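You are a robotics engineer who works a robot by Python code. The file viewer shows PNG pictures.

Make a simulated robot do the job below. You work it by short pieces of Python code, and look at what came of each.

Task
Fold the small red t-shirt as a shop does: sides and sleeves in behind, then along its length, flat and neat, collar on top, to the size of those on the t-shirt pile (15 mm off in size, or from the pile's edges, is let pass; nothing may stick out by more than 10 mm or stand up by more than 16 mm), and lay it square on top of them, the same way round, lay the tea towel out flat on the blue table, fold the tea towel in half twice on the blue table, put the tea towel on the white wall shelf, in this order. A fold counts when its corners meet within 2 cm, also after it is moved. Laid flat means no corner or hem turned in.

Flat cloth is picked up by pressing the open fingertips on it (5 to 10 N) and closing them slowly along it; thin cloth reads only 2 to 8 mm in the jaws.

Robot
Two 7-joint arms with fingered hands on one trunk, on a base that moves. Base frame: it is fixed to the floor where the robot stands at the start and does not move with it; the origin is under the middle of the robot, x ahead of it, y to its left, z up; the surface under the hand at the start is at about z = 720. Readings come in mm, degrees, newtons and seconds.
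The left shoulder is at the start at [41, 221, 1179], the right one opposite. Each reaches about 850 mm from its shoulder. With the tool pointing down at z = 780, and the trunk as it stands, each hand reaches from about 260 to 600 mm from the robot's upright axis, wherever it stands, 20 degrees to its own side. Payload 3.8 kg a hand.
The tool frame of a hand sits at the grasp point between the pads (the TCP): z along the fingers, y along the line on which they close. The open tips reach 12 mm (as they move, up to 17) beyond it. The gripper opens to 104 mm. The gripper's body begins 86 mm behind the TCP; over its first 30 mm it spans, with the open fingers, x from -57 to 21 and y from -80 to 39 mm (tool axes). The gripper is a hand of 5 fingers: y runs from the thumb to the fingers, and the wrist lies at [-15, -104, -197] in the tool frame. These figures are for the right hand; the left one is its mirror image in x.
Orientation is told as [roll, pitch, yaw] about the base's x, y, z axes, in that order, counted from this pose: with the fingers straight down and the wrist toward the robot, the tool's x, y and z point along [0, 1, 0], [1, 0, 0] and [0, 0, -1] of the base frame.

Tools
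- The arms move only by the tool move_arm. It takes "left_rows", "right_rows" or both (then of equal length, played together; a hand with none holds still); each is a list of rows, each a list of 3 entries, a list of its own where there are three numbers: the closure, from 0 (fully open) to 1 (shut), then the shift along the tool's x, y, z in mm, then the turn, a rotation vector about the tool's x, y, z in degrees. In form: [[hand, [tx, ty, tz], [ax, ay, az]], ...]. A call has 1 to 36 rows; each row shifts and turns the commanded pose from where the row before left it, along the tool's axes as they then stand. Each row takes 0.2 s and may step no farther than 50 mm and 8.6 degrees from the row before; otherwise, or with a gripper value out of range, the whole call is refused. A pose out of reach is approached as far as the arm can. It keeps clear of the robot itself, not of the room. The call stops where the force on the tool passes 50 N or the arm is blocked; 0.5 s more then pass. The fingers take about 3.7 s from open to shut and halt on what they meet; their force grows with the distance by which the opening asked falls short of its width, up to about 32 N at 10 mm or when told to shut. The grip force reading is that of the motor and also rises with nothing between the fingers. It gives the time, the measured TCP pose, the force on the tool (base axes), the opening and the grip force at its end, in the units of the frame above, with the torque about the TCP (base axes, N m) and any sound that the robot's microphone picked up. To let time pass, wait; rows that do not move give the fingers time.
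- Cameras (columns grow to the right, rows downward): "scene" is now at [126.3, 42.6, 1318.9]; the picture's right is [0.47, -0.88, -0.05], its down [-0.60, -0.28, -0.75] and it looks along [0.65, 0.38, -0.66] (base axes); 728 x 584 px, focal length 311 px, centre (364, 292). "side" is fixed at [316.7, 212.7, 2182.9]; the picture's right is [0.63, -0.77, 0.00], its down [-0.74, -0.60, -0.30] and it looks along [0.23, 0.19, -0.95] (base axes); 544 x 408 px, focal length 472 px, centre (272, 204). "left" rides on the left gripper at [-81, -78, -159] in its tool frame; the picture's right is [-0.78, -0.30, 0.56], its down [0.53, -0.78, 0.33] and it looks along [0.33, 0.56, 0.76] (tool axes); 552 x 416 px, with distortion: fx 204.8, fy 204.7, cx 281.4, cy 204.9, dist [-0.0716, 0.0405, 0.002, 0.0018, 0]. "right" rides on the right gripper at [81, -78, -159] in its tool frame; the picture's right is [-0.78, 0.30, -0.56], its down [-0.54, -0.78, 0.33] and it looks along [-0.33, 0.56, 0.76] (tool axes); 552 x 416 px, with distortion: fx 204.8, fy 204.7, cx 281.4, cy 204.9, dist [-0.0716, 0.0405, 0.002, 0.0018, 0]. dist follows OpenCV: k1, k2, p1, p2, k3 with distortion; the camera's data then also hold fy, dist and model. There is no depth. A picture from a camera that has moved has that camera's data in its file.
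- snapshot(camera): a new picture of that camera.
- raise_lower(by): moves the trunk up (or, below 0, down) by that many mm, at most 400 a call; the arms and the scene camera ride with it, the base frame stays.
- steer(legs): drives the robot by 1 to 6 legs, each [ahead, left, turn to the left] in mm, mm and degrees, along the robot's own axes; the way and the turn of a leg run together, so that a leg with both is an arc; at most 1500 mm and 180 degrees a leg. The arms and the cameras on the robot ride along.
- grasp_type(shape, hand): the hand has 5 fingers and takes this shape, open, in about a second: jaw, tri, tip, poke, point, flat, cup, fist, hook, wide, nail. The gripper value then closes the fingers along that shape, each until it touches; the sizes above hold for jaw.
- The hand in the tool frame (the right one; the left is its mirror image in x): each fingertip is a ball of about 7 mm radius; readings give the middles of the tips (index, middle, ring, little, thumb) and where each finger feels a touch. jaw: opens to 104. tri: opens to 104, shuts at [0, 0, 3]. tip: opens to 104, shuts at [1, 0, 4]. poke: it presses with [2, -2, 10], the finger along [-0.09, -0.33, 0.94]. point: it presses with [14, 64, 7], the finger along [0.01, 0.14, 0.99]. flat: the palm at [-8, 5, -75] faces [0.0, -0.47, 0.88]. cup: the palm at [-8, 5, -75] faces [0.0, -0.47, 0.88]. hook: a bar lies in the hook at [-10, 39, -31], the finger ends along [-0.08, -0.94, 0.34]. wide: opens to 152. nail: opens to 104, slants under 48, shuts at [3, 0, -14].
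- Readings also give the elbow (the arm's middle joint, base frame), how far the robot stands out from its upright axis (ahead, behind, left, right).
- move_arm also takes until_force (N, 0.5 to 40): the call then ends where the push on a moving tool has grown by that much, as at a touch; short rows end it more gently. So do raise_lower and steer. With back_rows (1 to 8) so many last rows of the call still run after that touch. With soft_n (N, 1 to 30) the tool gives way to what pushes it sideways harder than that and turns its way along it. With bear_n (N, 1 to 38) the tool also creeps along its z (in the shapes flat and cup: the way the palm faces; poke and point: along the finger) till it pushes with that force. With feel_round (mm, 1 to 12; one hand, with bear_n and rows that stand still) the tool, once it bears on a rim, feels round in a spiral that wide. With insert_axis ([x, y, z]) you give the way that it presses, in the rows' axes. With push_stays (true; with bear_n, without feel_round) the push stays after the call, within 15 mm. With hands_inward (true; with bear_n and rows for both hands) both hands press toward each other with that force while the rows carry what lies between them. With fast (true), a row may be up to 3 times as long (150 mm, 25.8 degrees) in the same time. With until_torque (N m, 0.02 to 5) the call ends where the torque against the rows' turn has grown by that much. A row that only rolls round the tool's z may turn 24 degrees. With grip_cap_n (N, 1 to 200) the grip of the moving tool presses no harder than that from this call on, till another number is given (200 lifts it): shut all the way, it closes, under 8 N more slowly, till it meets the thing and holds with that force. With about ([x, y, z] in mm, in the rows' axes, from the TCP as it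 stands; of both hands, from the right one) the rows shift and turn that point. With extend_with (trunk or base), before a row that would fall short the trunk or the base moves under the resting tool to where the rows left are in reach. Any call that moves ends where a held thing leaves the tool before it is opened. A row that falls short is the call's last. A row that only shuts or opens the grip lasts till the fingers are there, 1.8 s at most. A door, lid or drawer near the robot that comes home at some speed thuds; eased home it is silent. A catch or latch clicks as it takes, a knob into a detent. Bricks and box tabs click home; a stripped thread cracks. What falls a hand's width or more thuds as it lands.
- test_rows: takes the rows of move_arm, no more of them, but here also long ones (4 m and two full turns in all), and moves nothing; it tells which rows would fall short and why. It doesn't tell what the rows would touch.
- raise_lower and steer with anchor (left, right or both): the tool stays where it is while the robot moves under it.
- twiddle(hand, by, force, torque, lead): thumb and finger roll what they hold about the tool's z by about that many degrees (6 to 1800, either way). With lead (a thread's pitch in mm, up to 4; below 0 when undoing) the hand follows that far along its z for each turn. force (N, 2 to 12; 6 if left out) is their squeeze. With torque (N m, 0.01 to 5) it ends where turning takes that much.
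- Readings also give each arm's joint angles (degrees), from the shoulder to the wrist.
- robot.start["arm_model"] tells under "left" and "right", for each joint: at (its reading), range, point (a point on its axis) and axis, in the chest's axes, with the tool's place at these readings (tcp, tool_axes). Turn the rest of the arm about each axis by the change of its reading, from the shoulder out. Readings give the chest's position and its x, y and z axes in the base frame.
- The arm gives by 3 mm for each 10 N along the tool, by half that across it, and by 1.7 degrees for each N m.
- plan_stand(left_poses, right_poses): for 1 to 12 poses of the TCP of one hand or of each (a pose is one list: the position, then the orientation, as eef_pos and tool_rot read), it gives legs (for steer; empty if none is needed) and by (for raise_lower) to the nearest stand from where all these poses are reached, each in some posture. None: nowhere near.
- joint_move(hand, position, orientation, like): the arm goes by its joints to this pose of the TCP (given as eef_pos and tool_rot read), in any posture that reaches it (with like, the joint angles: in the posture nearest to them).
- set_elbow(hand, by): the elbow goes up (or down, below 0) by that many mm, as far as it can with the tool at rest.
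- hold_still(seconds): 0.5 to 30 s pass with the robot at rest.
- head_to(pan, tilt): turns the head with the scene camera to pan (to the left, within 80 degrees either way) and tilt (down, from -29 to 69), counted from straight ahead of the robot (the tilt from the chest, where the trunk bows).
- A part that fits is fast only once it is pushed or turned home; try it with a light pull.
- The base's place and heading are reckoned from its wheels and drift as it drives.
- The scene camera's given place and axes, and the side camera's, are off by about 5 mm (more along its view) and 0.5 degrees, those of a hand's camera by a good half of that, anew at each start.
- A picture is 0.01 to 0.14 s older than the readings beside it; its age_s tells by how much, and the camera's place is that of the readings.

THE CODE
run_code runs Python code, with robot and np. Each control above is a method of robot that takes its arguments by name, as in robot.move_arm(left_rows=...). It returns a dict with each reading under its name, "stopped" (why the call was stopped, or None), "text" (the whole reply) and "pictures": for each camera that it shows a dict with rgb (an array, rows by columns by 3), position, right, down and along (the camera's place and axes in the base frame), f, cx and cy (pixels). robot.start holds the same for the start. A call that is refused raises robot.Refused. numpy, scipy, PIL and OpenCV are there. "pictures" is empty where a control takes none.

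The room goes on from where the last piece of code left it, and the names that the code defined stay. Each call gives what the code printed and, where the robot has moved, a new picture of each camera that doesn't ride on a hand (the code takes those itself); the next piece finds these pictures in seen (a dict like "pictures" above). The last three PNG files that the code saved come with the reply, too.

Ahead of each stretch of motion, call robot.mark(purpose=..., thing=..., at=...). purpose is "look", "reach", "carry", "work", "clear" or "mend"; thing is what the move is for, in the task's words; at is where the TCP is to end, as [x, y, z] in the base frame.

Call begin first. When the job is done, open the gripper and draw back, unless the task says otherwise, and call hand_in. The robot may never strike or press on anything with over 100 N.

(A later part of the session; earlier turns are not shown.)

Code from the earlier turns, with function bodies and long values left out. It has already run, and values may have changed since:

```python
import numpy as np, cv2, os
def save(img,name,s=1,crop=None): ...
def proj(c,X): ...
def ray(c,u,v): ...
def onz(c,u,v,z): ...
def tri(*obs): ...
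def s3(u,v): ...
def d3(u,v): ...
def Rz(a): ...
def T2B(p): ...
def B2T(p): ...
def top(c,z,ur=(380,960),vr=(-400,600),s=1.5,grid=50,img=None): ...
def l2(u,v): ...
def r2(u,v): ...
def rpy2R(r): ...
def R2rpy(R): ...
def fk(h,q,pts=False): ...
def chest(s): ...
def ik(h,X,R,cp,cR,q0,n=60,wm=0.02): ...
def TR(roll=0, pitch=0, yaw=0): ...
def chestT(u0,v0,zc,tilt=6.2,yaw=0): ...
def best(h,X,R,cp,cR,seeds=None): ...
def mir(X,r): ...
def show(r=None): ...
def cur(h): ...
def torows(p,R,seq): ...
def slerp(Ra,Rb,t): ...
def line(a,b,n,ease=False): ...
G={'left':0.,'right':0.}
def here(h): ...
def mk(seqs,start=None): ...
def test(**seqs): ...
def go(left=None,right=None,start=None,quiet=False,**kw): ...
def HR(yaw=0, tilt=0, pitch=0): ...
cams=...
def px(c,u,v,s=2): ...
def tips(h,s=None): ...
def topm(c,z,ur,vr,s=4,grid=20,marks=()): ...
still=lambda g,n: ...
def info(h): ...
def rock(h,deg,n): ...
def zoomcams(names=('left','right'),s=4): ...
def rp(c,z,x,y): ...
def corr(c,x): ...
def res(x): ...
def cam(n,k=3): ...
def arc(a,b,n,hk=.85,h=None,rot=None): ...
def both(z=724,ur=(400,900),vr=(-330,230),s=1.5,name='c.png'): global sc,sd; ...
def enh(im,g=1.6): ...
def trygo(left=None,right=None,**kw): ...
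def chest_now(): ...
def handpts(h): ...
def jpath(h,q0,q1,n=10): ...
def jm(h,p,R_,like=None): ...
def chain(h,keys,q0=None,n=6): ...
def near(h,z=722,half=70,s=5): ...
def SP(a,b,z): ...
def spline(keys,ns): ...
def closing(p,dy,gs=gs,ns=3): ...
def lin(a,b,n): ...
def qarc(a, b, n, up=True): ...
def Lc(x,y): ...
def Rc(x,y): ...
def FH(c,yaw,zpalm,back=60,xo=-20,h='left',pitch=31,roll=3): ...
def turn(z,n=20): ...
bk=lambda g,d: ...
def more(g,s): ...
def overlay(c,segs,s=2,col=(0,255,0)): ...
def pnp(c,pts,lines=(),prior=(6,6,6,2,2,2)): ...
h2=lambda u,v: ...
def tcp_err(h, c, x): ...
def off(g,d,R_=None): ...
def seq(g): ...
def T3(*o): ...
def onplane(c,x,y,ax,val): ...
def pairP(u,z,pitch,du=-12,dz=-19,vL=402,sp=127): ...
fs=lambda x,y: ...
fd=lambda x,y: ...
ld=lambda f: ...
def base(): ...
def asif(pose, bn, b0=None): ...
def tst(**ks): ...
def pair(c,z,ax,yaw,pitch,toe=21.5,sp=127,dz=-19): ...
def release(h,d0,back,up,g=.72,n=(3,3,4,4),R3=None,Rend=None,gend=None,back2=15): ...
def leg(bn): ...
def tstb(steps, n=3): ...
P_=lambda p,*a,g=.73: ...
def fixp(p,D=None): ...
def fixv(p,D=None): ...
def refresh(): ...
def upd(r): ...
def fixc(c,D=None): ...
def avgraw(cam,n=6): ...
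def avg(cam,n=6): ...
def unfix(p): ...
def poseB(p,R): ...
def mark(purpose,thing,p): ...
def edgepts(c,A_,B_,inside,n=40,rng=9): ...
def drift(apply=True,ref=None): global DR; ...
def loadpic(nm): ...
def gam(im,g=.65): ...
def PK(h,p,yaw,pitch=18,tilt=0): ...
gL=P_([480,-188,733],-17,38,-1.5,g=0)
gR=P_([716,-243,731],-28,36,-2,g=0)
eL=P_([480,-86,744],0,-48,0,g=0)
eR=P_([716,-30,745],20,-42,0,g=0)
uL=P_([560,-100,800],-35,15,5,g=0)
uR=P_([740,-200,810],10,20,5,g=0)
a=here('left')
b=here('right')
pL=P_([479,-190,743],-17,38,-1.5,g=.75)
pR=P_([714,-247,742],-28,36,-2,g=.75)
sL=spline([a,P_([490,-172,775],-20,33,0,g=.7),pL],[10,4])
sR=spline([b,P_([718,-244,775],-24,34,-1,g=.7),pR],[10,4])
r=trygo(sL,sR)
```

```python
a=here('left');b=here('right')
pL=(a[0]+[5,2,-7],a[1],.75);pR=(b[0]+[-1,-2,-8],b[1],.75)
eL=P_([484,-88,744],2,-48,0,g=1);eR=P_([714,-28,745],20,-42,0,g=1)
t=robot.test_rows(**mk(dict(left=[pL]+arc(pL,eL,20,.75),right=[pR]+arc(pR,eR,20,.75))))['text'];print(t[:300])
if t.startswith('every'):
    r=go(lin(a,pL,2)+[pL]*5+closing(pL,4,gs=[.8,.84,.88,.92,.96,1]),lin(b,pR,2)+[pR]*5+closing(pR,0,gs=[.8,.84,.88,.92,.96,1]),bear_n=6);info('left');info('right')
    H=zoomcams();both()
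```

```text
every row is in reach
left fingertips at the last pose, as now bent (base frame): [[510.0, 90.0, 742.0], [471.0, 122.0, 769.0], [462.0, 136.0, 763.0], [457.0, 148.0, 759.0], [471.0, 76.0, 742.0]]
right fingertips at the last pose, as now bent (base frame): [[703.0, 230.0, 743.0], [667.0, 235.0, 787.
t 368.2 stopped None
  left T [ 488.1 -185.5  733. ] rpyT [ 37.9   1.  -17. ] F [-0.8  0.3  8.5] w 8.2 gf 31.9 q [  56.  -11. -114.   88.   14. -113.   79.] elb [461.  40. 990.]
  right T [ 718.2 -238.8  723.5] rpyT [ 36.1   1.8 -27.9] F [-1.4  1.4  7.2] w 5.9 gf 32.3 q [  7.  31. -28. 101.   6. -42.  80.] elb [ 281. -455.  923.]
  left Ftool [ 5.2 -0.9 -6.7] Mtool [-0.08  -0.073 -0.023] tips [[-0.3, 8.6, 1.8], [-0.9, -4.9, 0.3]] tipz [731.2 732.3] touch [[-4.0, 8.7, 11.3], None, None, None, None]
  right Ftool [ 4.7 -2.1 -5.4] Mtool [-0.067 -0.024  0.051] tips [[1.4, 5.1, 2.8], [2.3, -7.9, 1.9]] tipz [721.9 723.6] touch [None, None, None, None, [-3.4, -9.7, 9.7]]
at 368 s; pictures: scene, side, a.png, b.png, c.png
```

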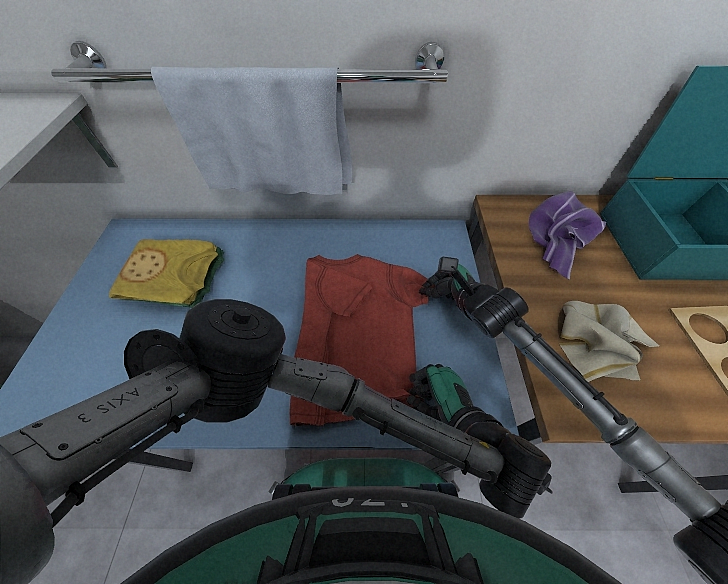

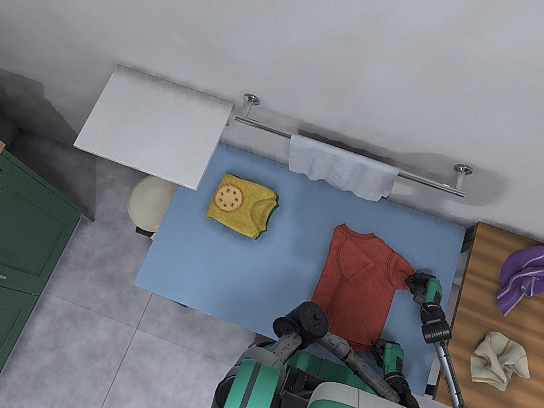

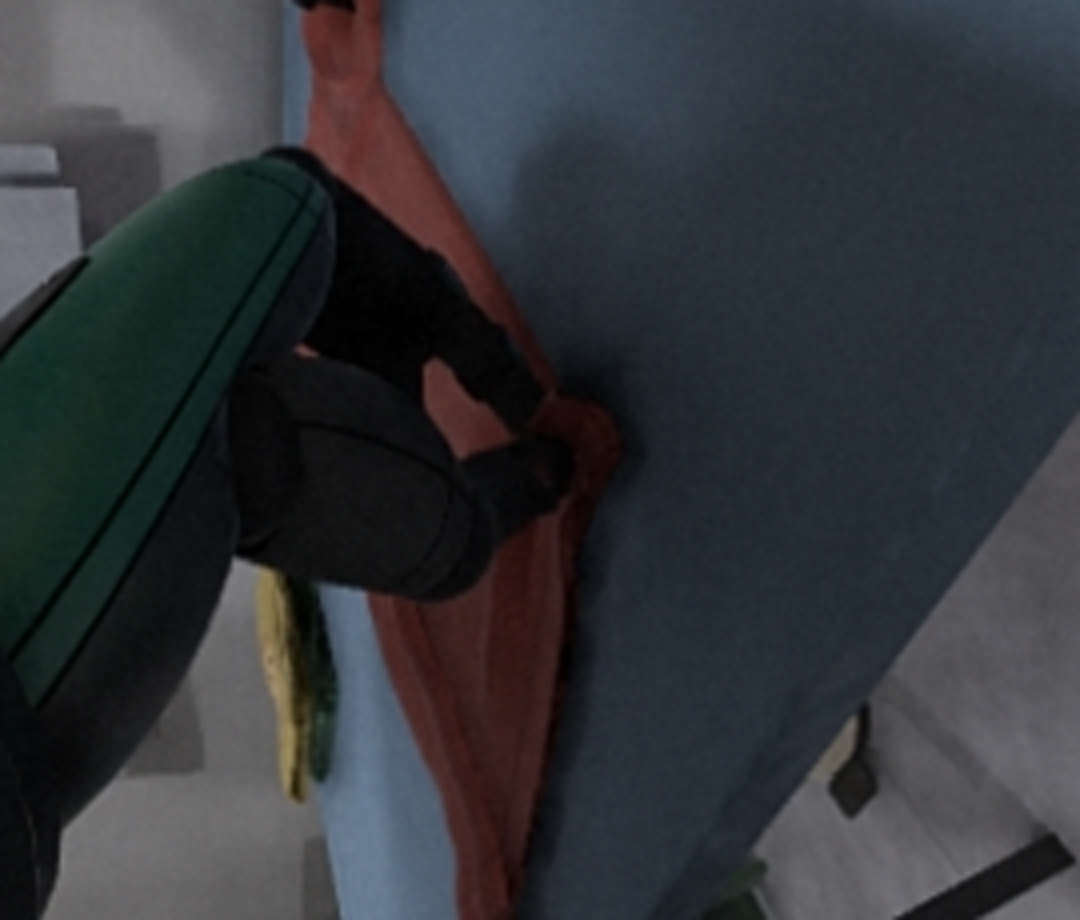

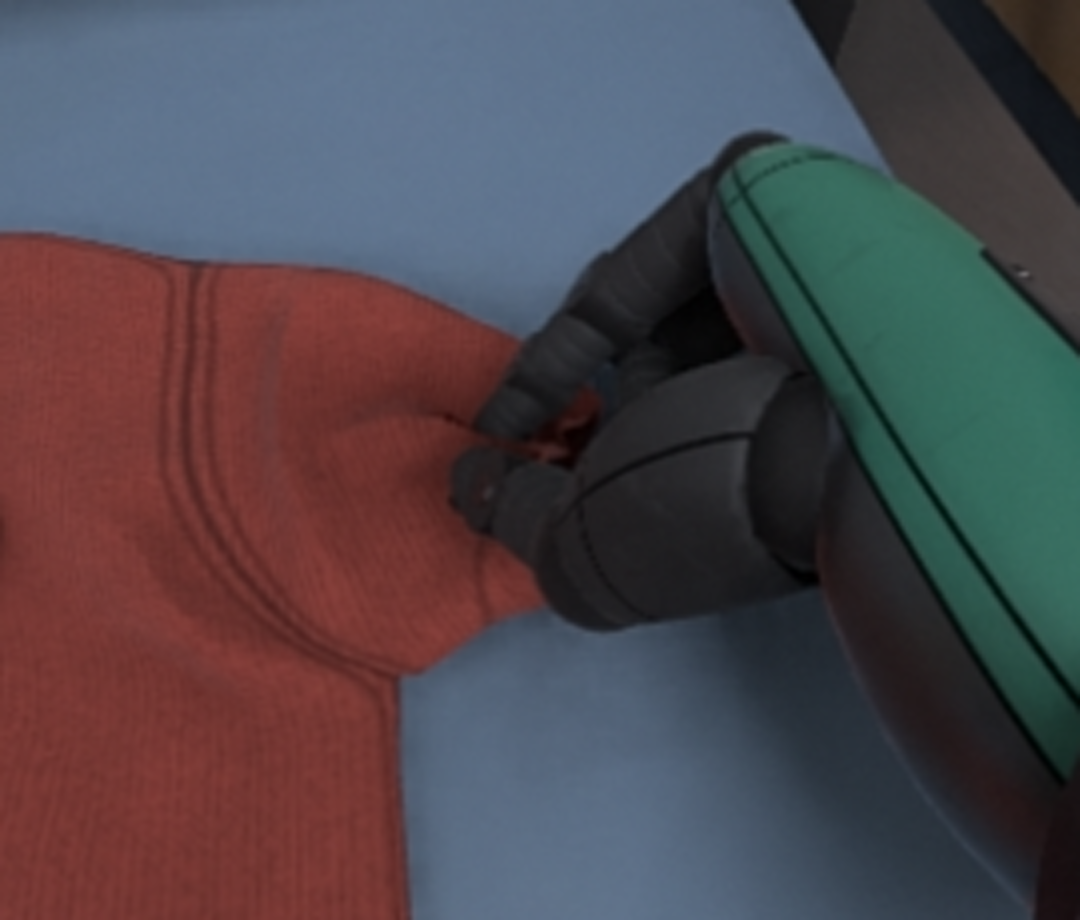

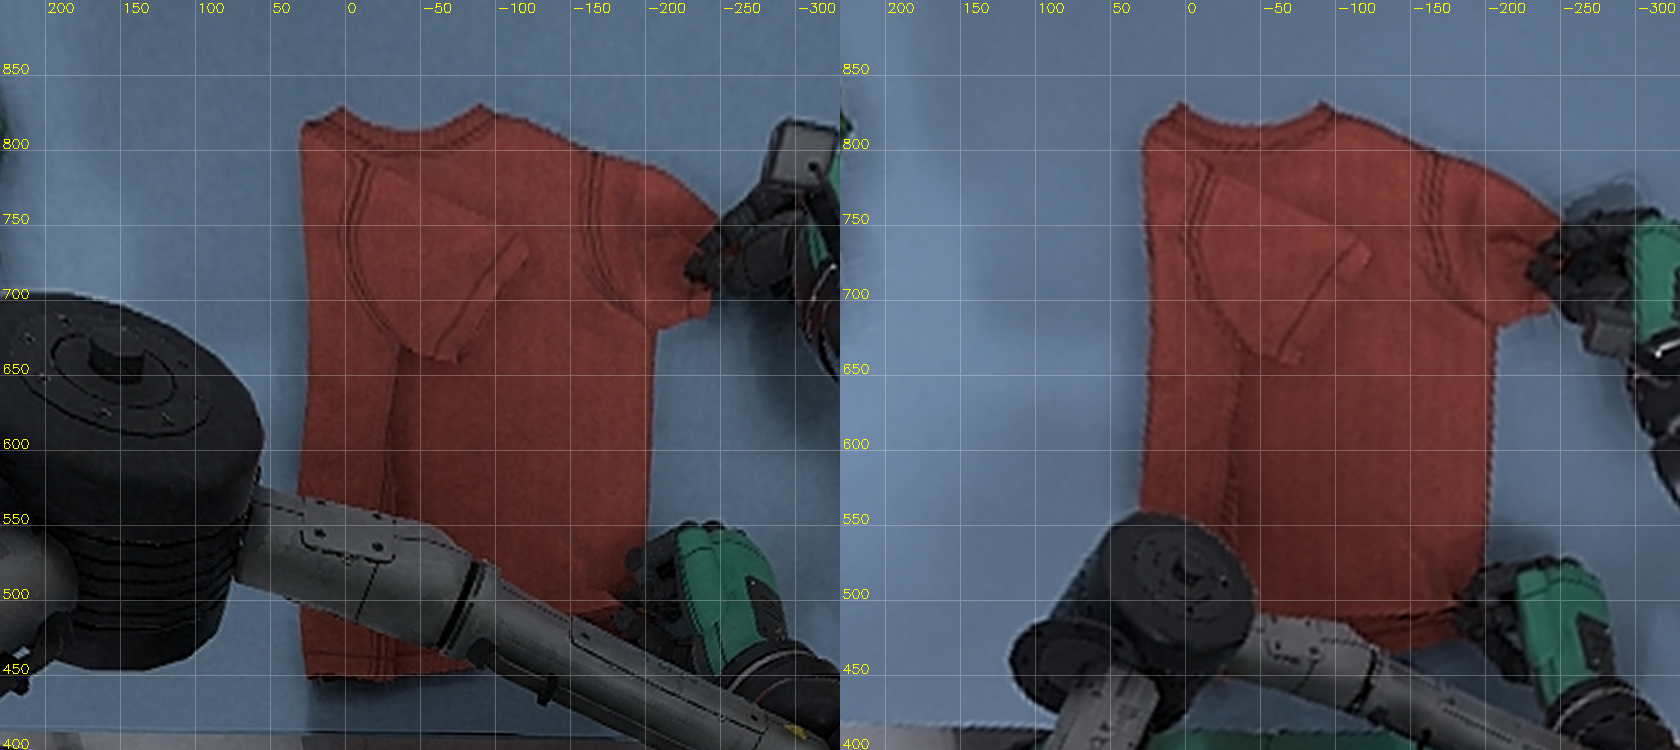

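```python
eL=P_([486,-101,744],2,-48,0,g=1);eR=P_([716,-42,744],20,-42,0,g=1)
mark('work','small red t-shirt: fold right side and sleeve in',eR[0])
r=trygo(arc(here('left'),eL,20,.8),arc(here('right'),eR,20,.78))
if r:
    info('left');info('right');H=cams();both(726,(400,900),(-250,120),1.8)
```

```text
t 372.7 stopped None
  left T [ 487.4 -100.2  742. ] rpyT [-47.6   0.5   2. ] F [ 0.5 -1.1  0.5] w 8.2 gf 32.2 q [ 35.  55. -98. 123. -40. -40. 146.] elb [ 345.  345. 1011.]
  right T [716.5 -42.3 740.9] rpyT [-42.    0.1  20. ] F [-0.9  0.1  1. ] w 5.1 gf 31.9 q [ 49.  -6. -82.  64. -11. -86.  43.] elb [ 451. -259.  976.]
  left Ftool [-1.1  0.4  0.5] Mtool [ 0.006  0.11  -0.082] tips [[-0.9, 8.6, 2.1], [-0.9, -4.9, 0.3]] tipz [741.2 742.5] touch None
  right Ftool [-0.4 -0.8 -1. ] Mtool [-0.016  0.015  0.001] tips [[2.0, 6.6, 3.2], [1.9, -7.3, 2.7]] tipz [737.2 737.6] touch None
at 374 s; pictures: scene, side, a.png, b.png, c.png
```

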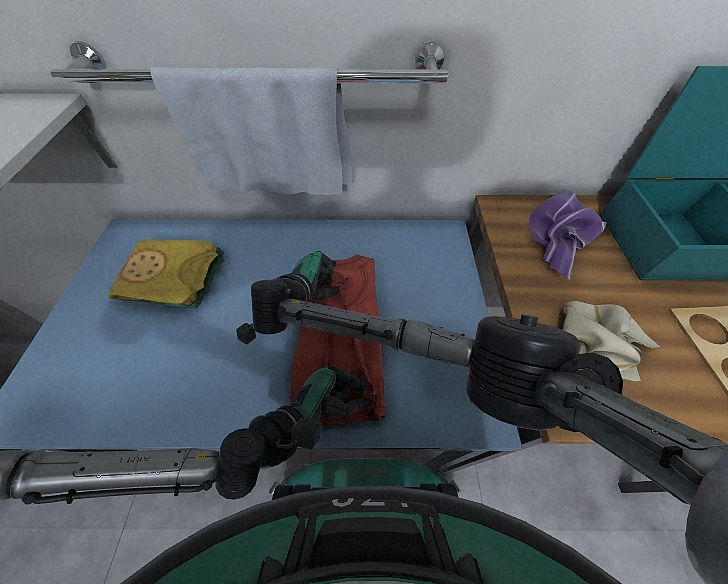

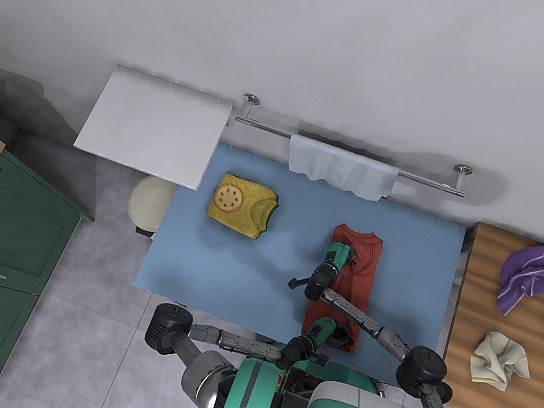

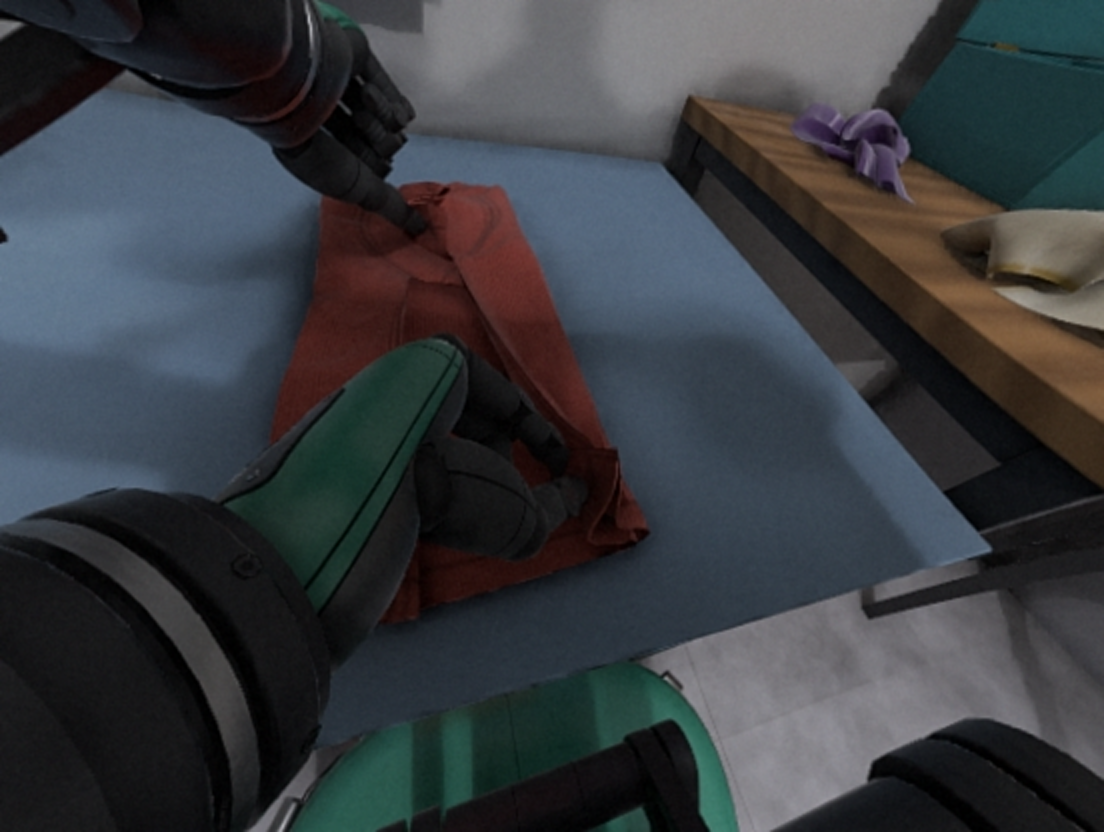

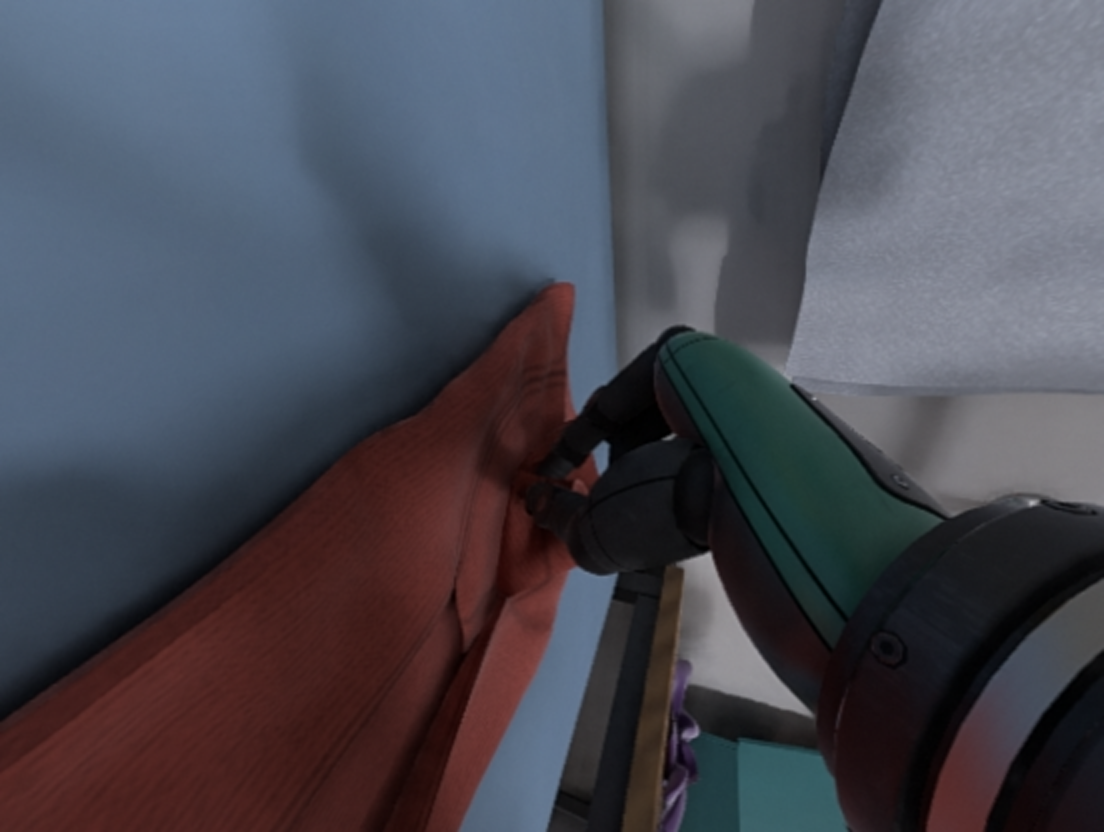

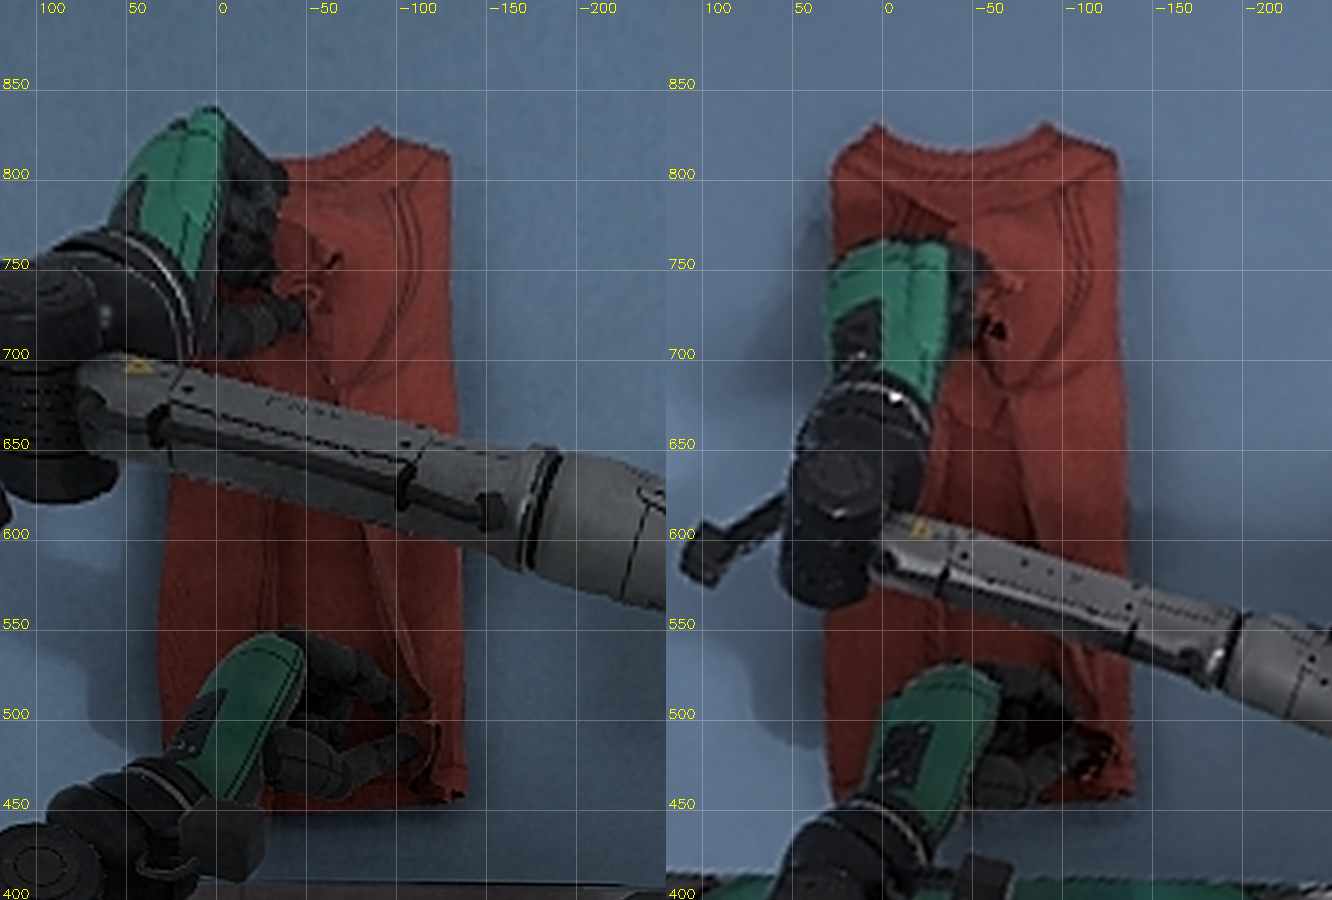

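```python
H={n:avg(n,10) for n in ('left','right')};sc=cam('scene',10)
save(gam(H['left']['rgb']),'a.png',7,(210,170,370,320));save(gam(H['left']['rgb']),'b.png',8,(150,60,300,180))
save(np.hstack([cv2.resize(gam(sc['rgb'])[370:440,330:400],None,fx=10,fy=10,interpolation=cv2.INTER_CUBIC),cv2.resize(gam(sc['rgb'])[250:320,310:380],None,fx=10,fy=10,interpolation=cv2.INTER_CUBIC)]),'c.png')
a=here('left');b=here('right')
for tl in (60,68,75):
    print(tl,tst(left=[P_([487,-92,741],2,-tl,0,g=1)],right=[P_([716,-38,741],20,-tl,0,g=1)]))
```

```text
60 every row is in reach
68 right hand would fall short: row 3, 4 (row 3: the arm would meet the robot's body; short by 1.0 mm and 3.0 degrees; the last pose is in reach with the trunk moved by -100.0 mm; with extend_with the robot looks for a place from which the rows are in reach)
75 right hand would fall short: row 3, 4 (row 3: the arm would meet the robot's body; short by 1.0 mm and 8.0 degrees; the last pose is in reach with the trunk moved by -100.0 mm; with extend_with the robot looks for a place from which the rows are in reach)
at 374 s; pictures: scene, side, a.png, b.png, c.png
```

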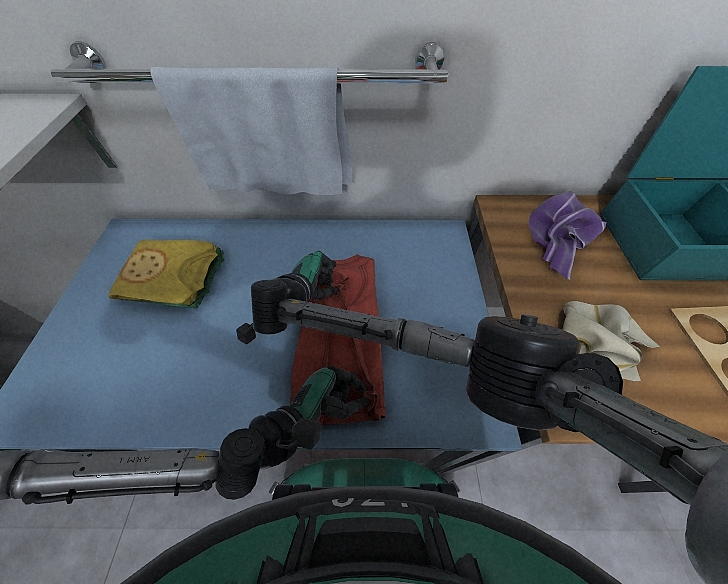

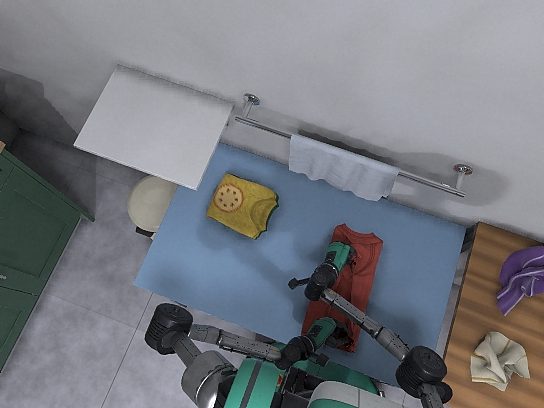

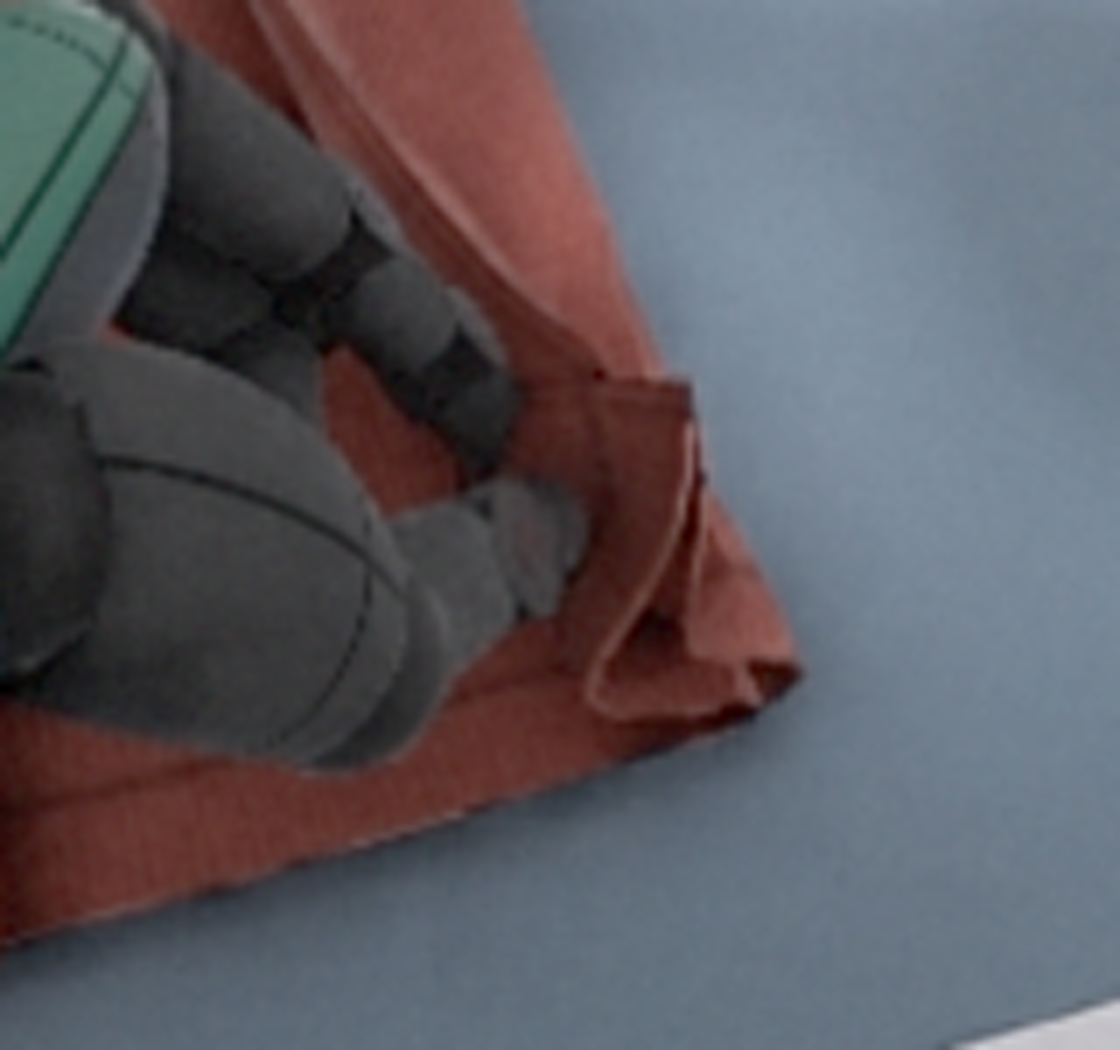

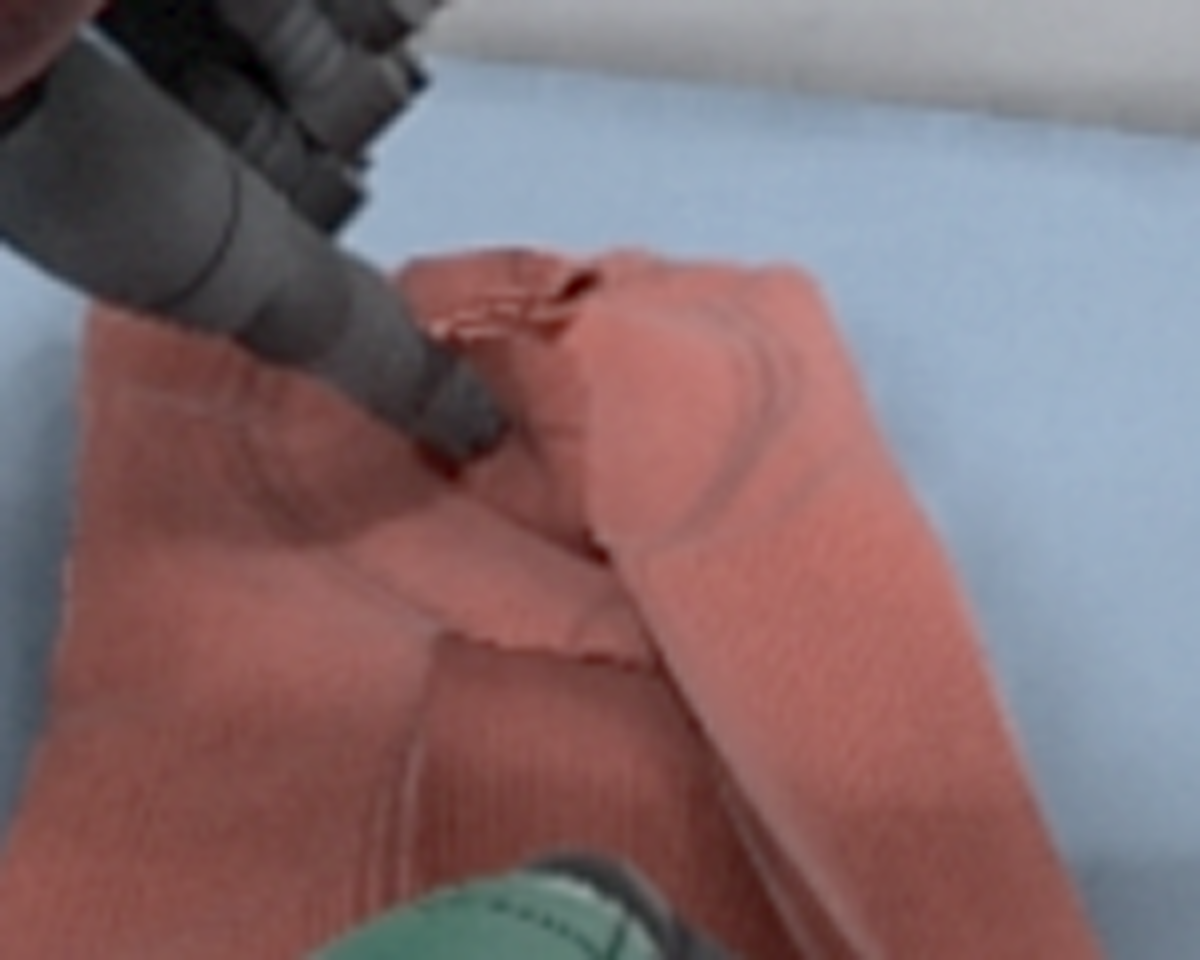

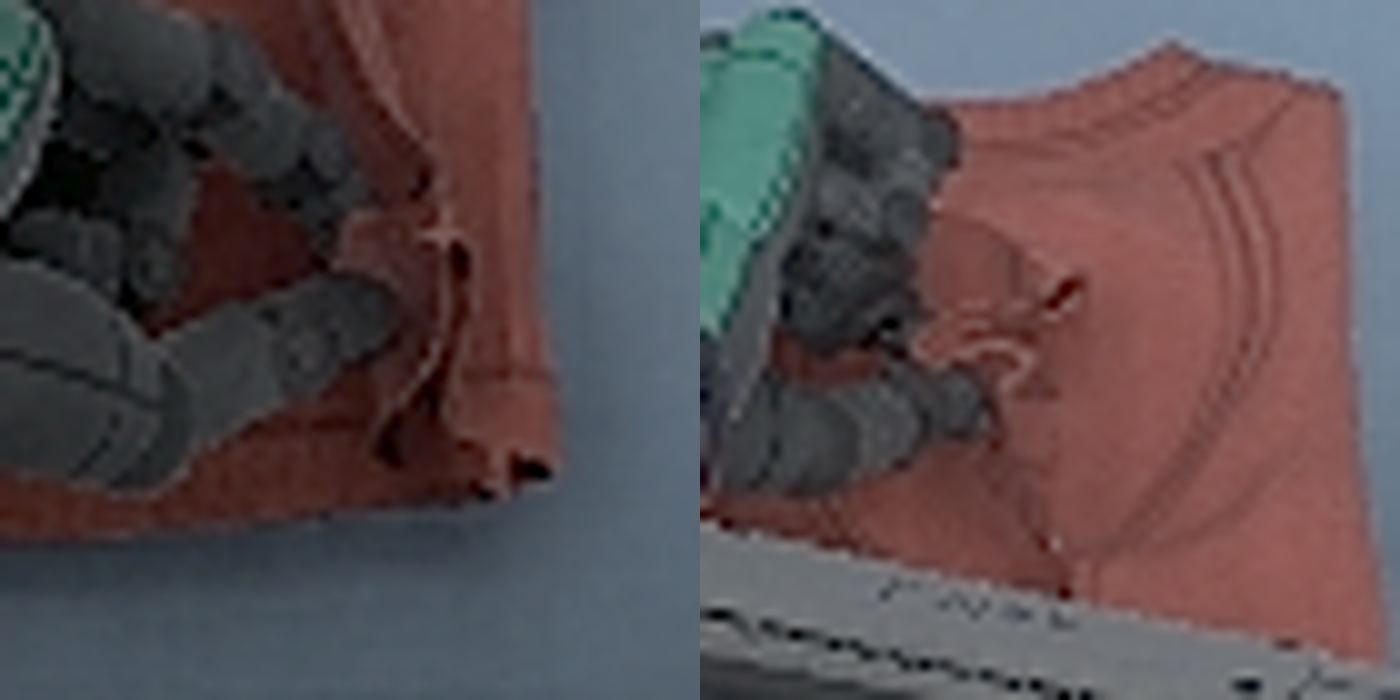

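```python
a=here('left');b=here('right')
kL=P_([486,-89,742],2,-72,0,g=1);kR=P_([716,-27,742],24,-59,0,g=1)
sL=spline([a,kL],[7]);sR=spline([b,kR],[7])
r=trygo(sL,sR)
if r:
    H={n:avg(n,6) for n in ('left','right')};sc=cam('scene',6)
    save(gam(H['left']['rgb']),'a.png',4,(130,40,400,320))
    save(np.hstack([cv2.resize(gam(sc['rgb'])[370:440,330:400],None,fx=10,fy=10,interpolation=cv2.INTER_CUBIC),cv2.resize(gam(sc['rgb'])[250:320,310:380],None,fx=10,fy=10,interpolation=cv2.INTER_CUBIC)]),'b.png')
    both(726,(400,900),(-250,120),1.8)
```

```text
t 377.4 stopped None
  left T [487.4 -88.1 751.3] rpyT [-69.8  -1.3   1.7] F [ 0.1 -0.6 30.1] w 8.2 gf 32.0 q [-26.  34. -28. 112. -47.  13. 131.] elb [144. 275. 955.]
  right T [714.2 -28.2 742.2] rpyT [-58.7  -0.1  24. ] F [-0.1  0.6 -0.3] w 5.1 gf 31.8 q [ 50. -18. -92.  46. -16. -87.  41.] elb [ 438. -202.  987.]
at 378 s; pictures: scene, side, a.png, b.png, c.png
```

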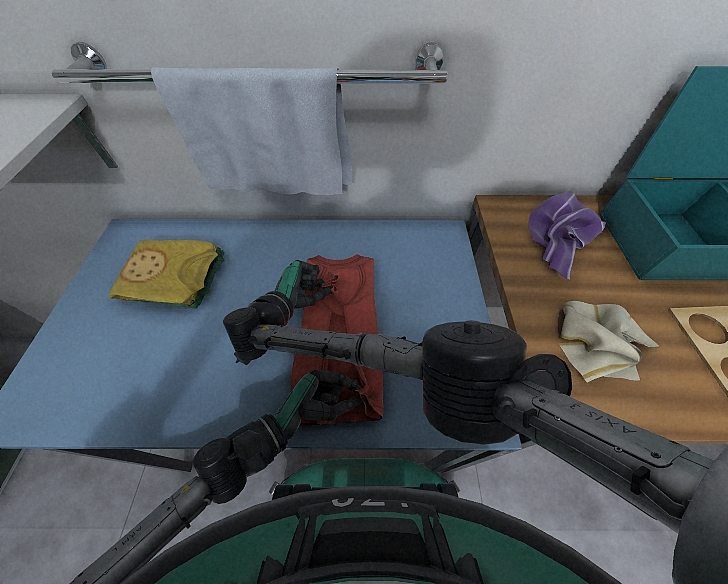

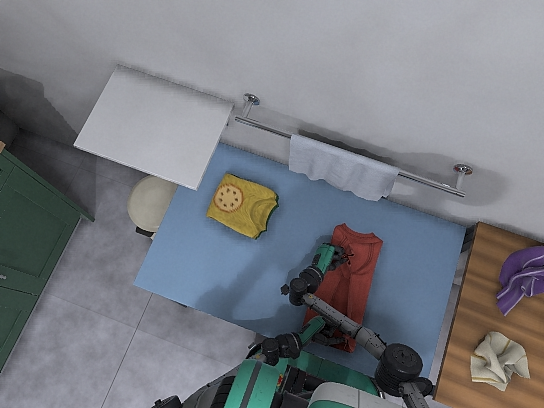

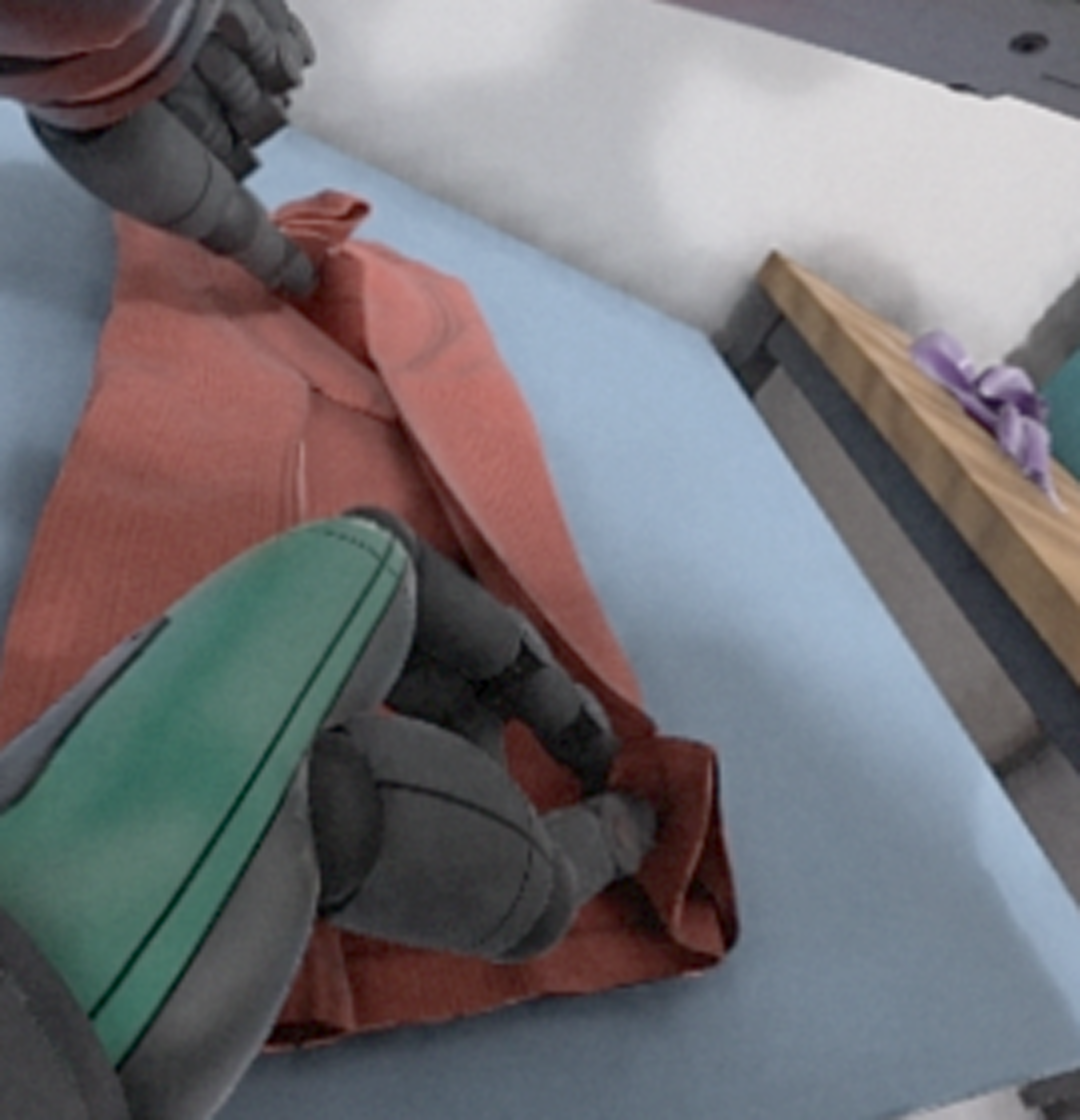

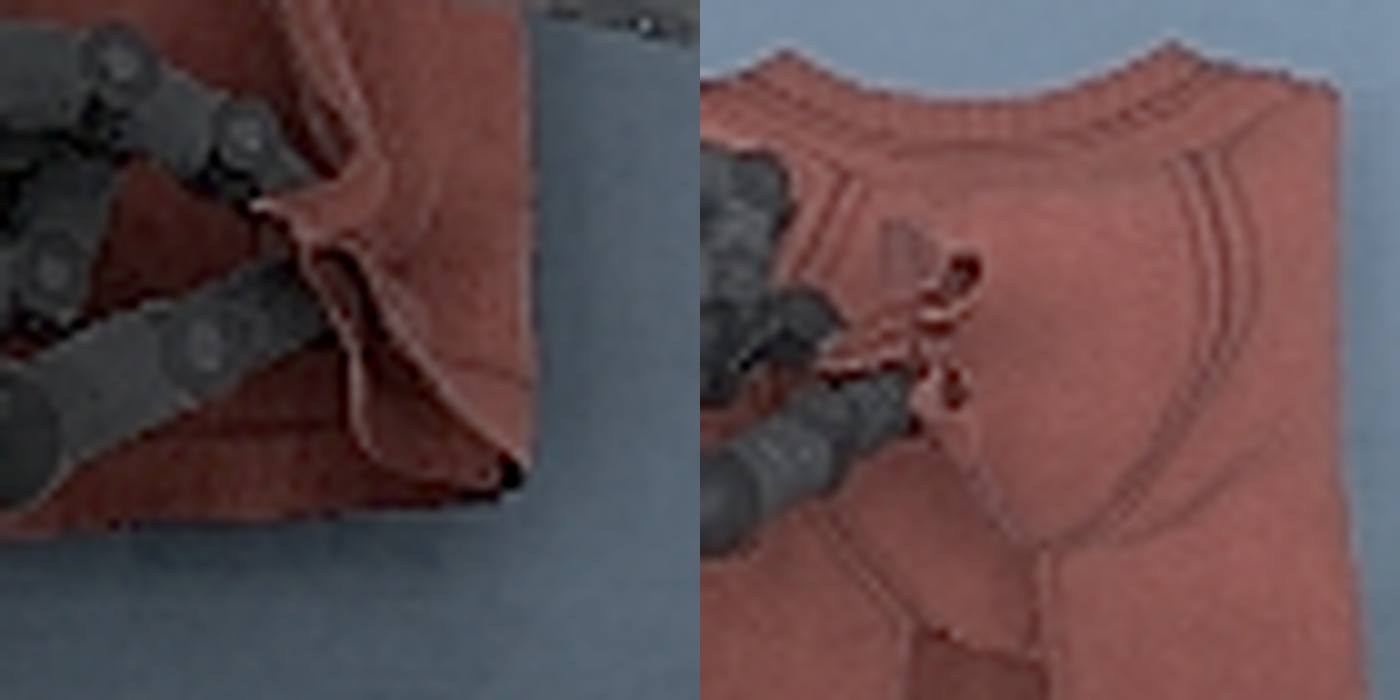

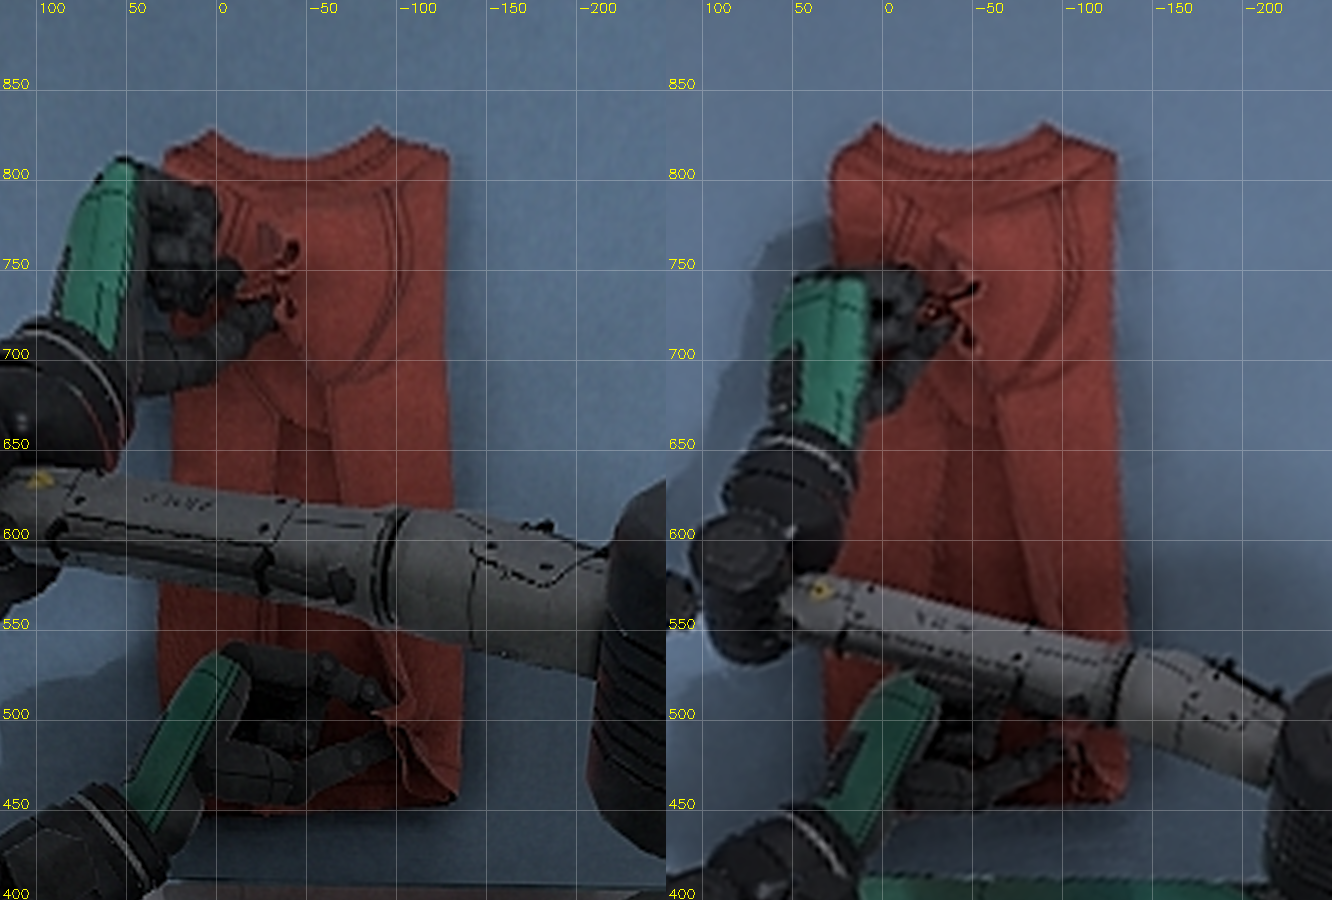

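```python
mark('clear','small red t-shirt: right flap',[690,20,815])
a=here('left');b=here('right')
RL=HR(2,-62,0)
sL=spline([a,(a[0]+[0,1,9],RL,1),(a[0]+[-1,7,11],RL,.85),(a[0]+[-4,24,17],RL,.6),P_([490,0,815],-5,-30,0,g=.6)],[2,3,4,6])
sR=spline([b,(b[0]+[0,-3,1],b[1],1),(b[0]+[0,2,5],b[1],.85),(b[0]+[1,20,14],b[1],.55),P_([700,-25,830],28,-20,0,g=.6)],[2,3,4,6])
r=trygo(sL,sR)
if r:
    H={n:avg(n,6) for n in ('left','right')};sc=cam('scene',6)
    save(gam(H['left']['rgb']),'a.png',2);save(gam(H['right']['rgb']),'b.png',2)
    both(726,(400,900),(-250,120),1.8)
```

```text
NOT MOVED: right hand would fall short: row 7, 8 (row 7: the arm would meet the robot's body; short by 6.0 mm and 0.0 degrees; another posture of the arm reaches the last pose; with extend_with the robot looks for a place from which the rows are in reach)
left fingertips at the last pose, as now bent (base frame): [[473.0, 171.0, 800.0], [454.0, 208.0, 847.0], [447.0, 224.0, 845.0], [443.0, 236.0, 844.0], [460.0, 169.0, 801.0]]
right fingertips at the last pose, as now bent (base frame): [[676.0, 224.0, 826.0], [662.0, 226.0, 888.0], [671.0, 215.0, 899.0], [677.0, 208.0, 908.0], [668.0, 214.0, 828.0]]
at 378 s; pictures: scene, side
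```

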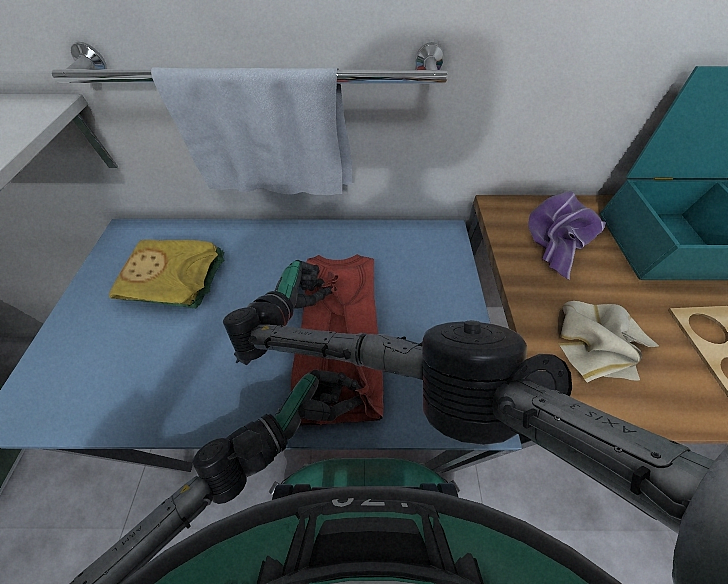

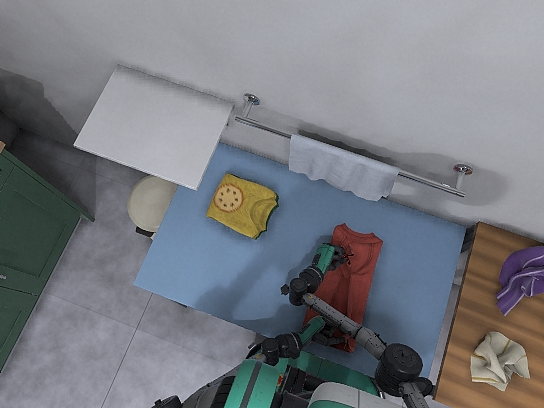

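```python
sR=spline([b,(b[0]+[0,-3,1],b[1],1),(b[0]+[0,2,5],HR(25,-55),.85),(b[0]+[1,20,14],HR(27,-47),.55),P_([700,-25,830],28,-20,0,g=.6)],[2,3,4,6])
r=trygo(sL,sR)
if r:
    H={n:avg(n,6) for n in ('left','right')};sc=cam('scene',6)
    save(gam(H['left']['rgb']),'a.png',2);save(gam(H['right']['rgb']),'b.png',2)
    both(726,(400,900),(-250,120),1.8)
```

```text
t 381.7 stopped None
  left T [488.8   1.6 801.3] rpyT [-32.5   0.9  -4.8] F [ 0.3 -0.5  0.1] w 40.6 gf 0.0 q [ 14.  78. -64. 142.  -5. -34. 104.] elb [ 280.  405. 1097.]
  right T [701.2 -24.  830.1] rpyT [-20.4   0.3  28.1] F [-0.6  0.2 -0.1] w 42.1 gf 0.0 q [ 56.   9. -75.  93.  11. -84.  40.] elb [ 479. -336.  997.]
at 382 s; pictures: scene, side, a.png, b.png, c.png
```

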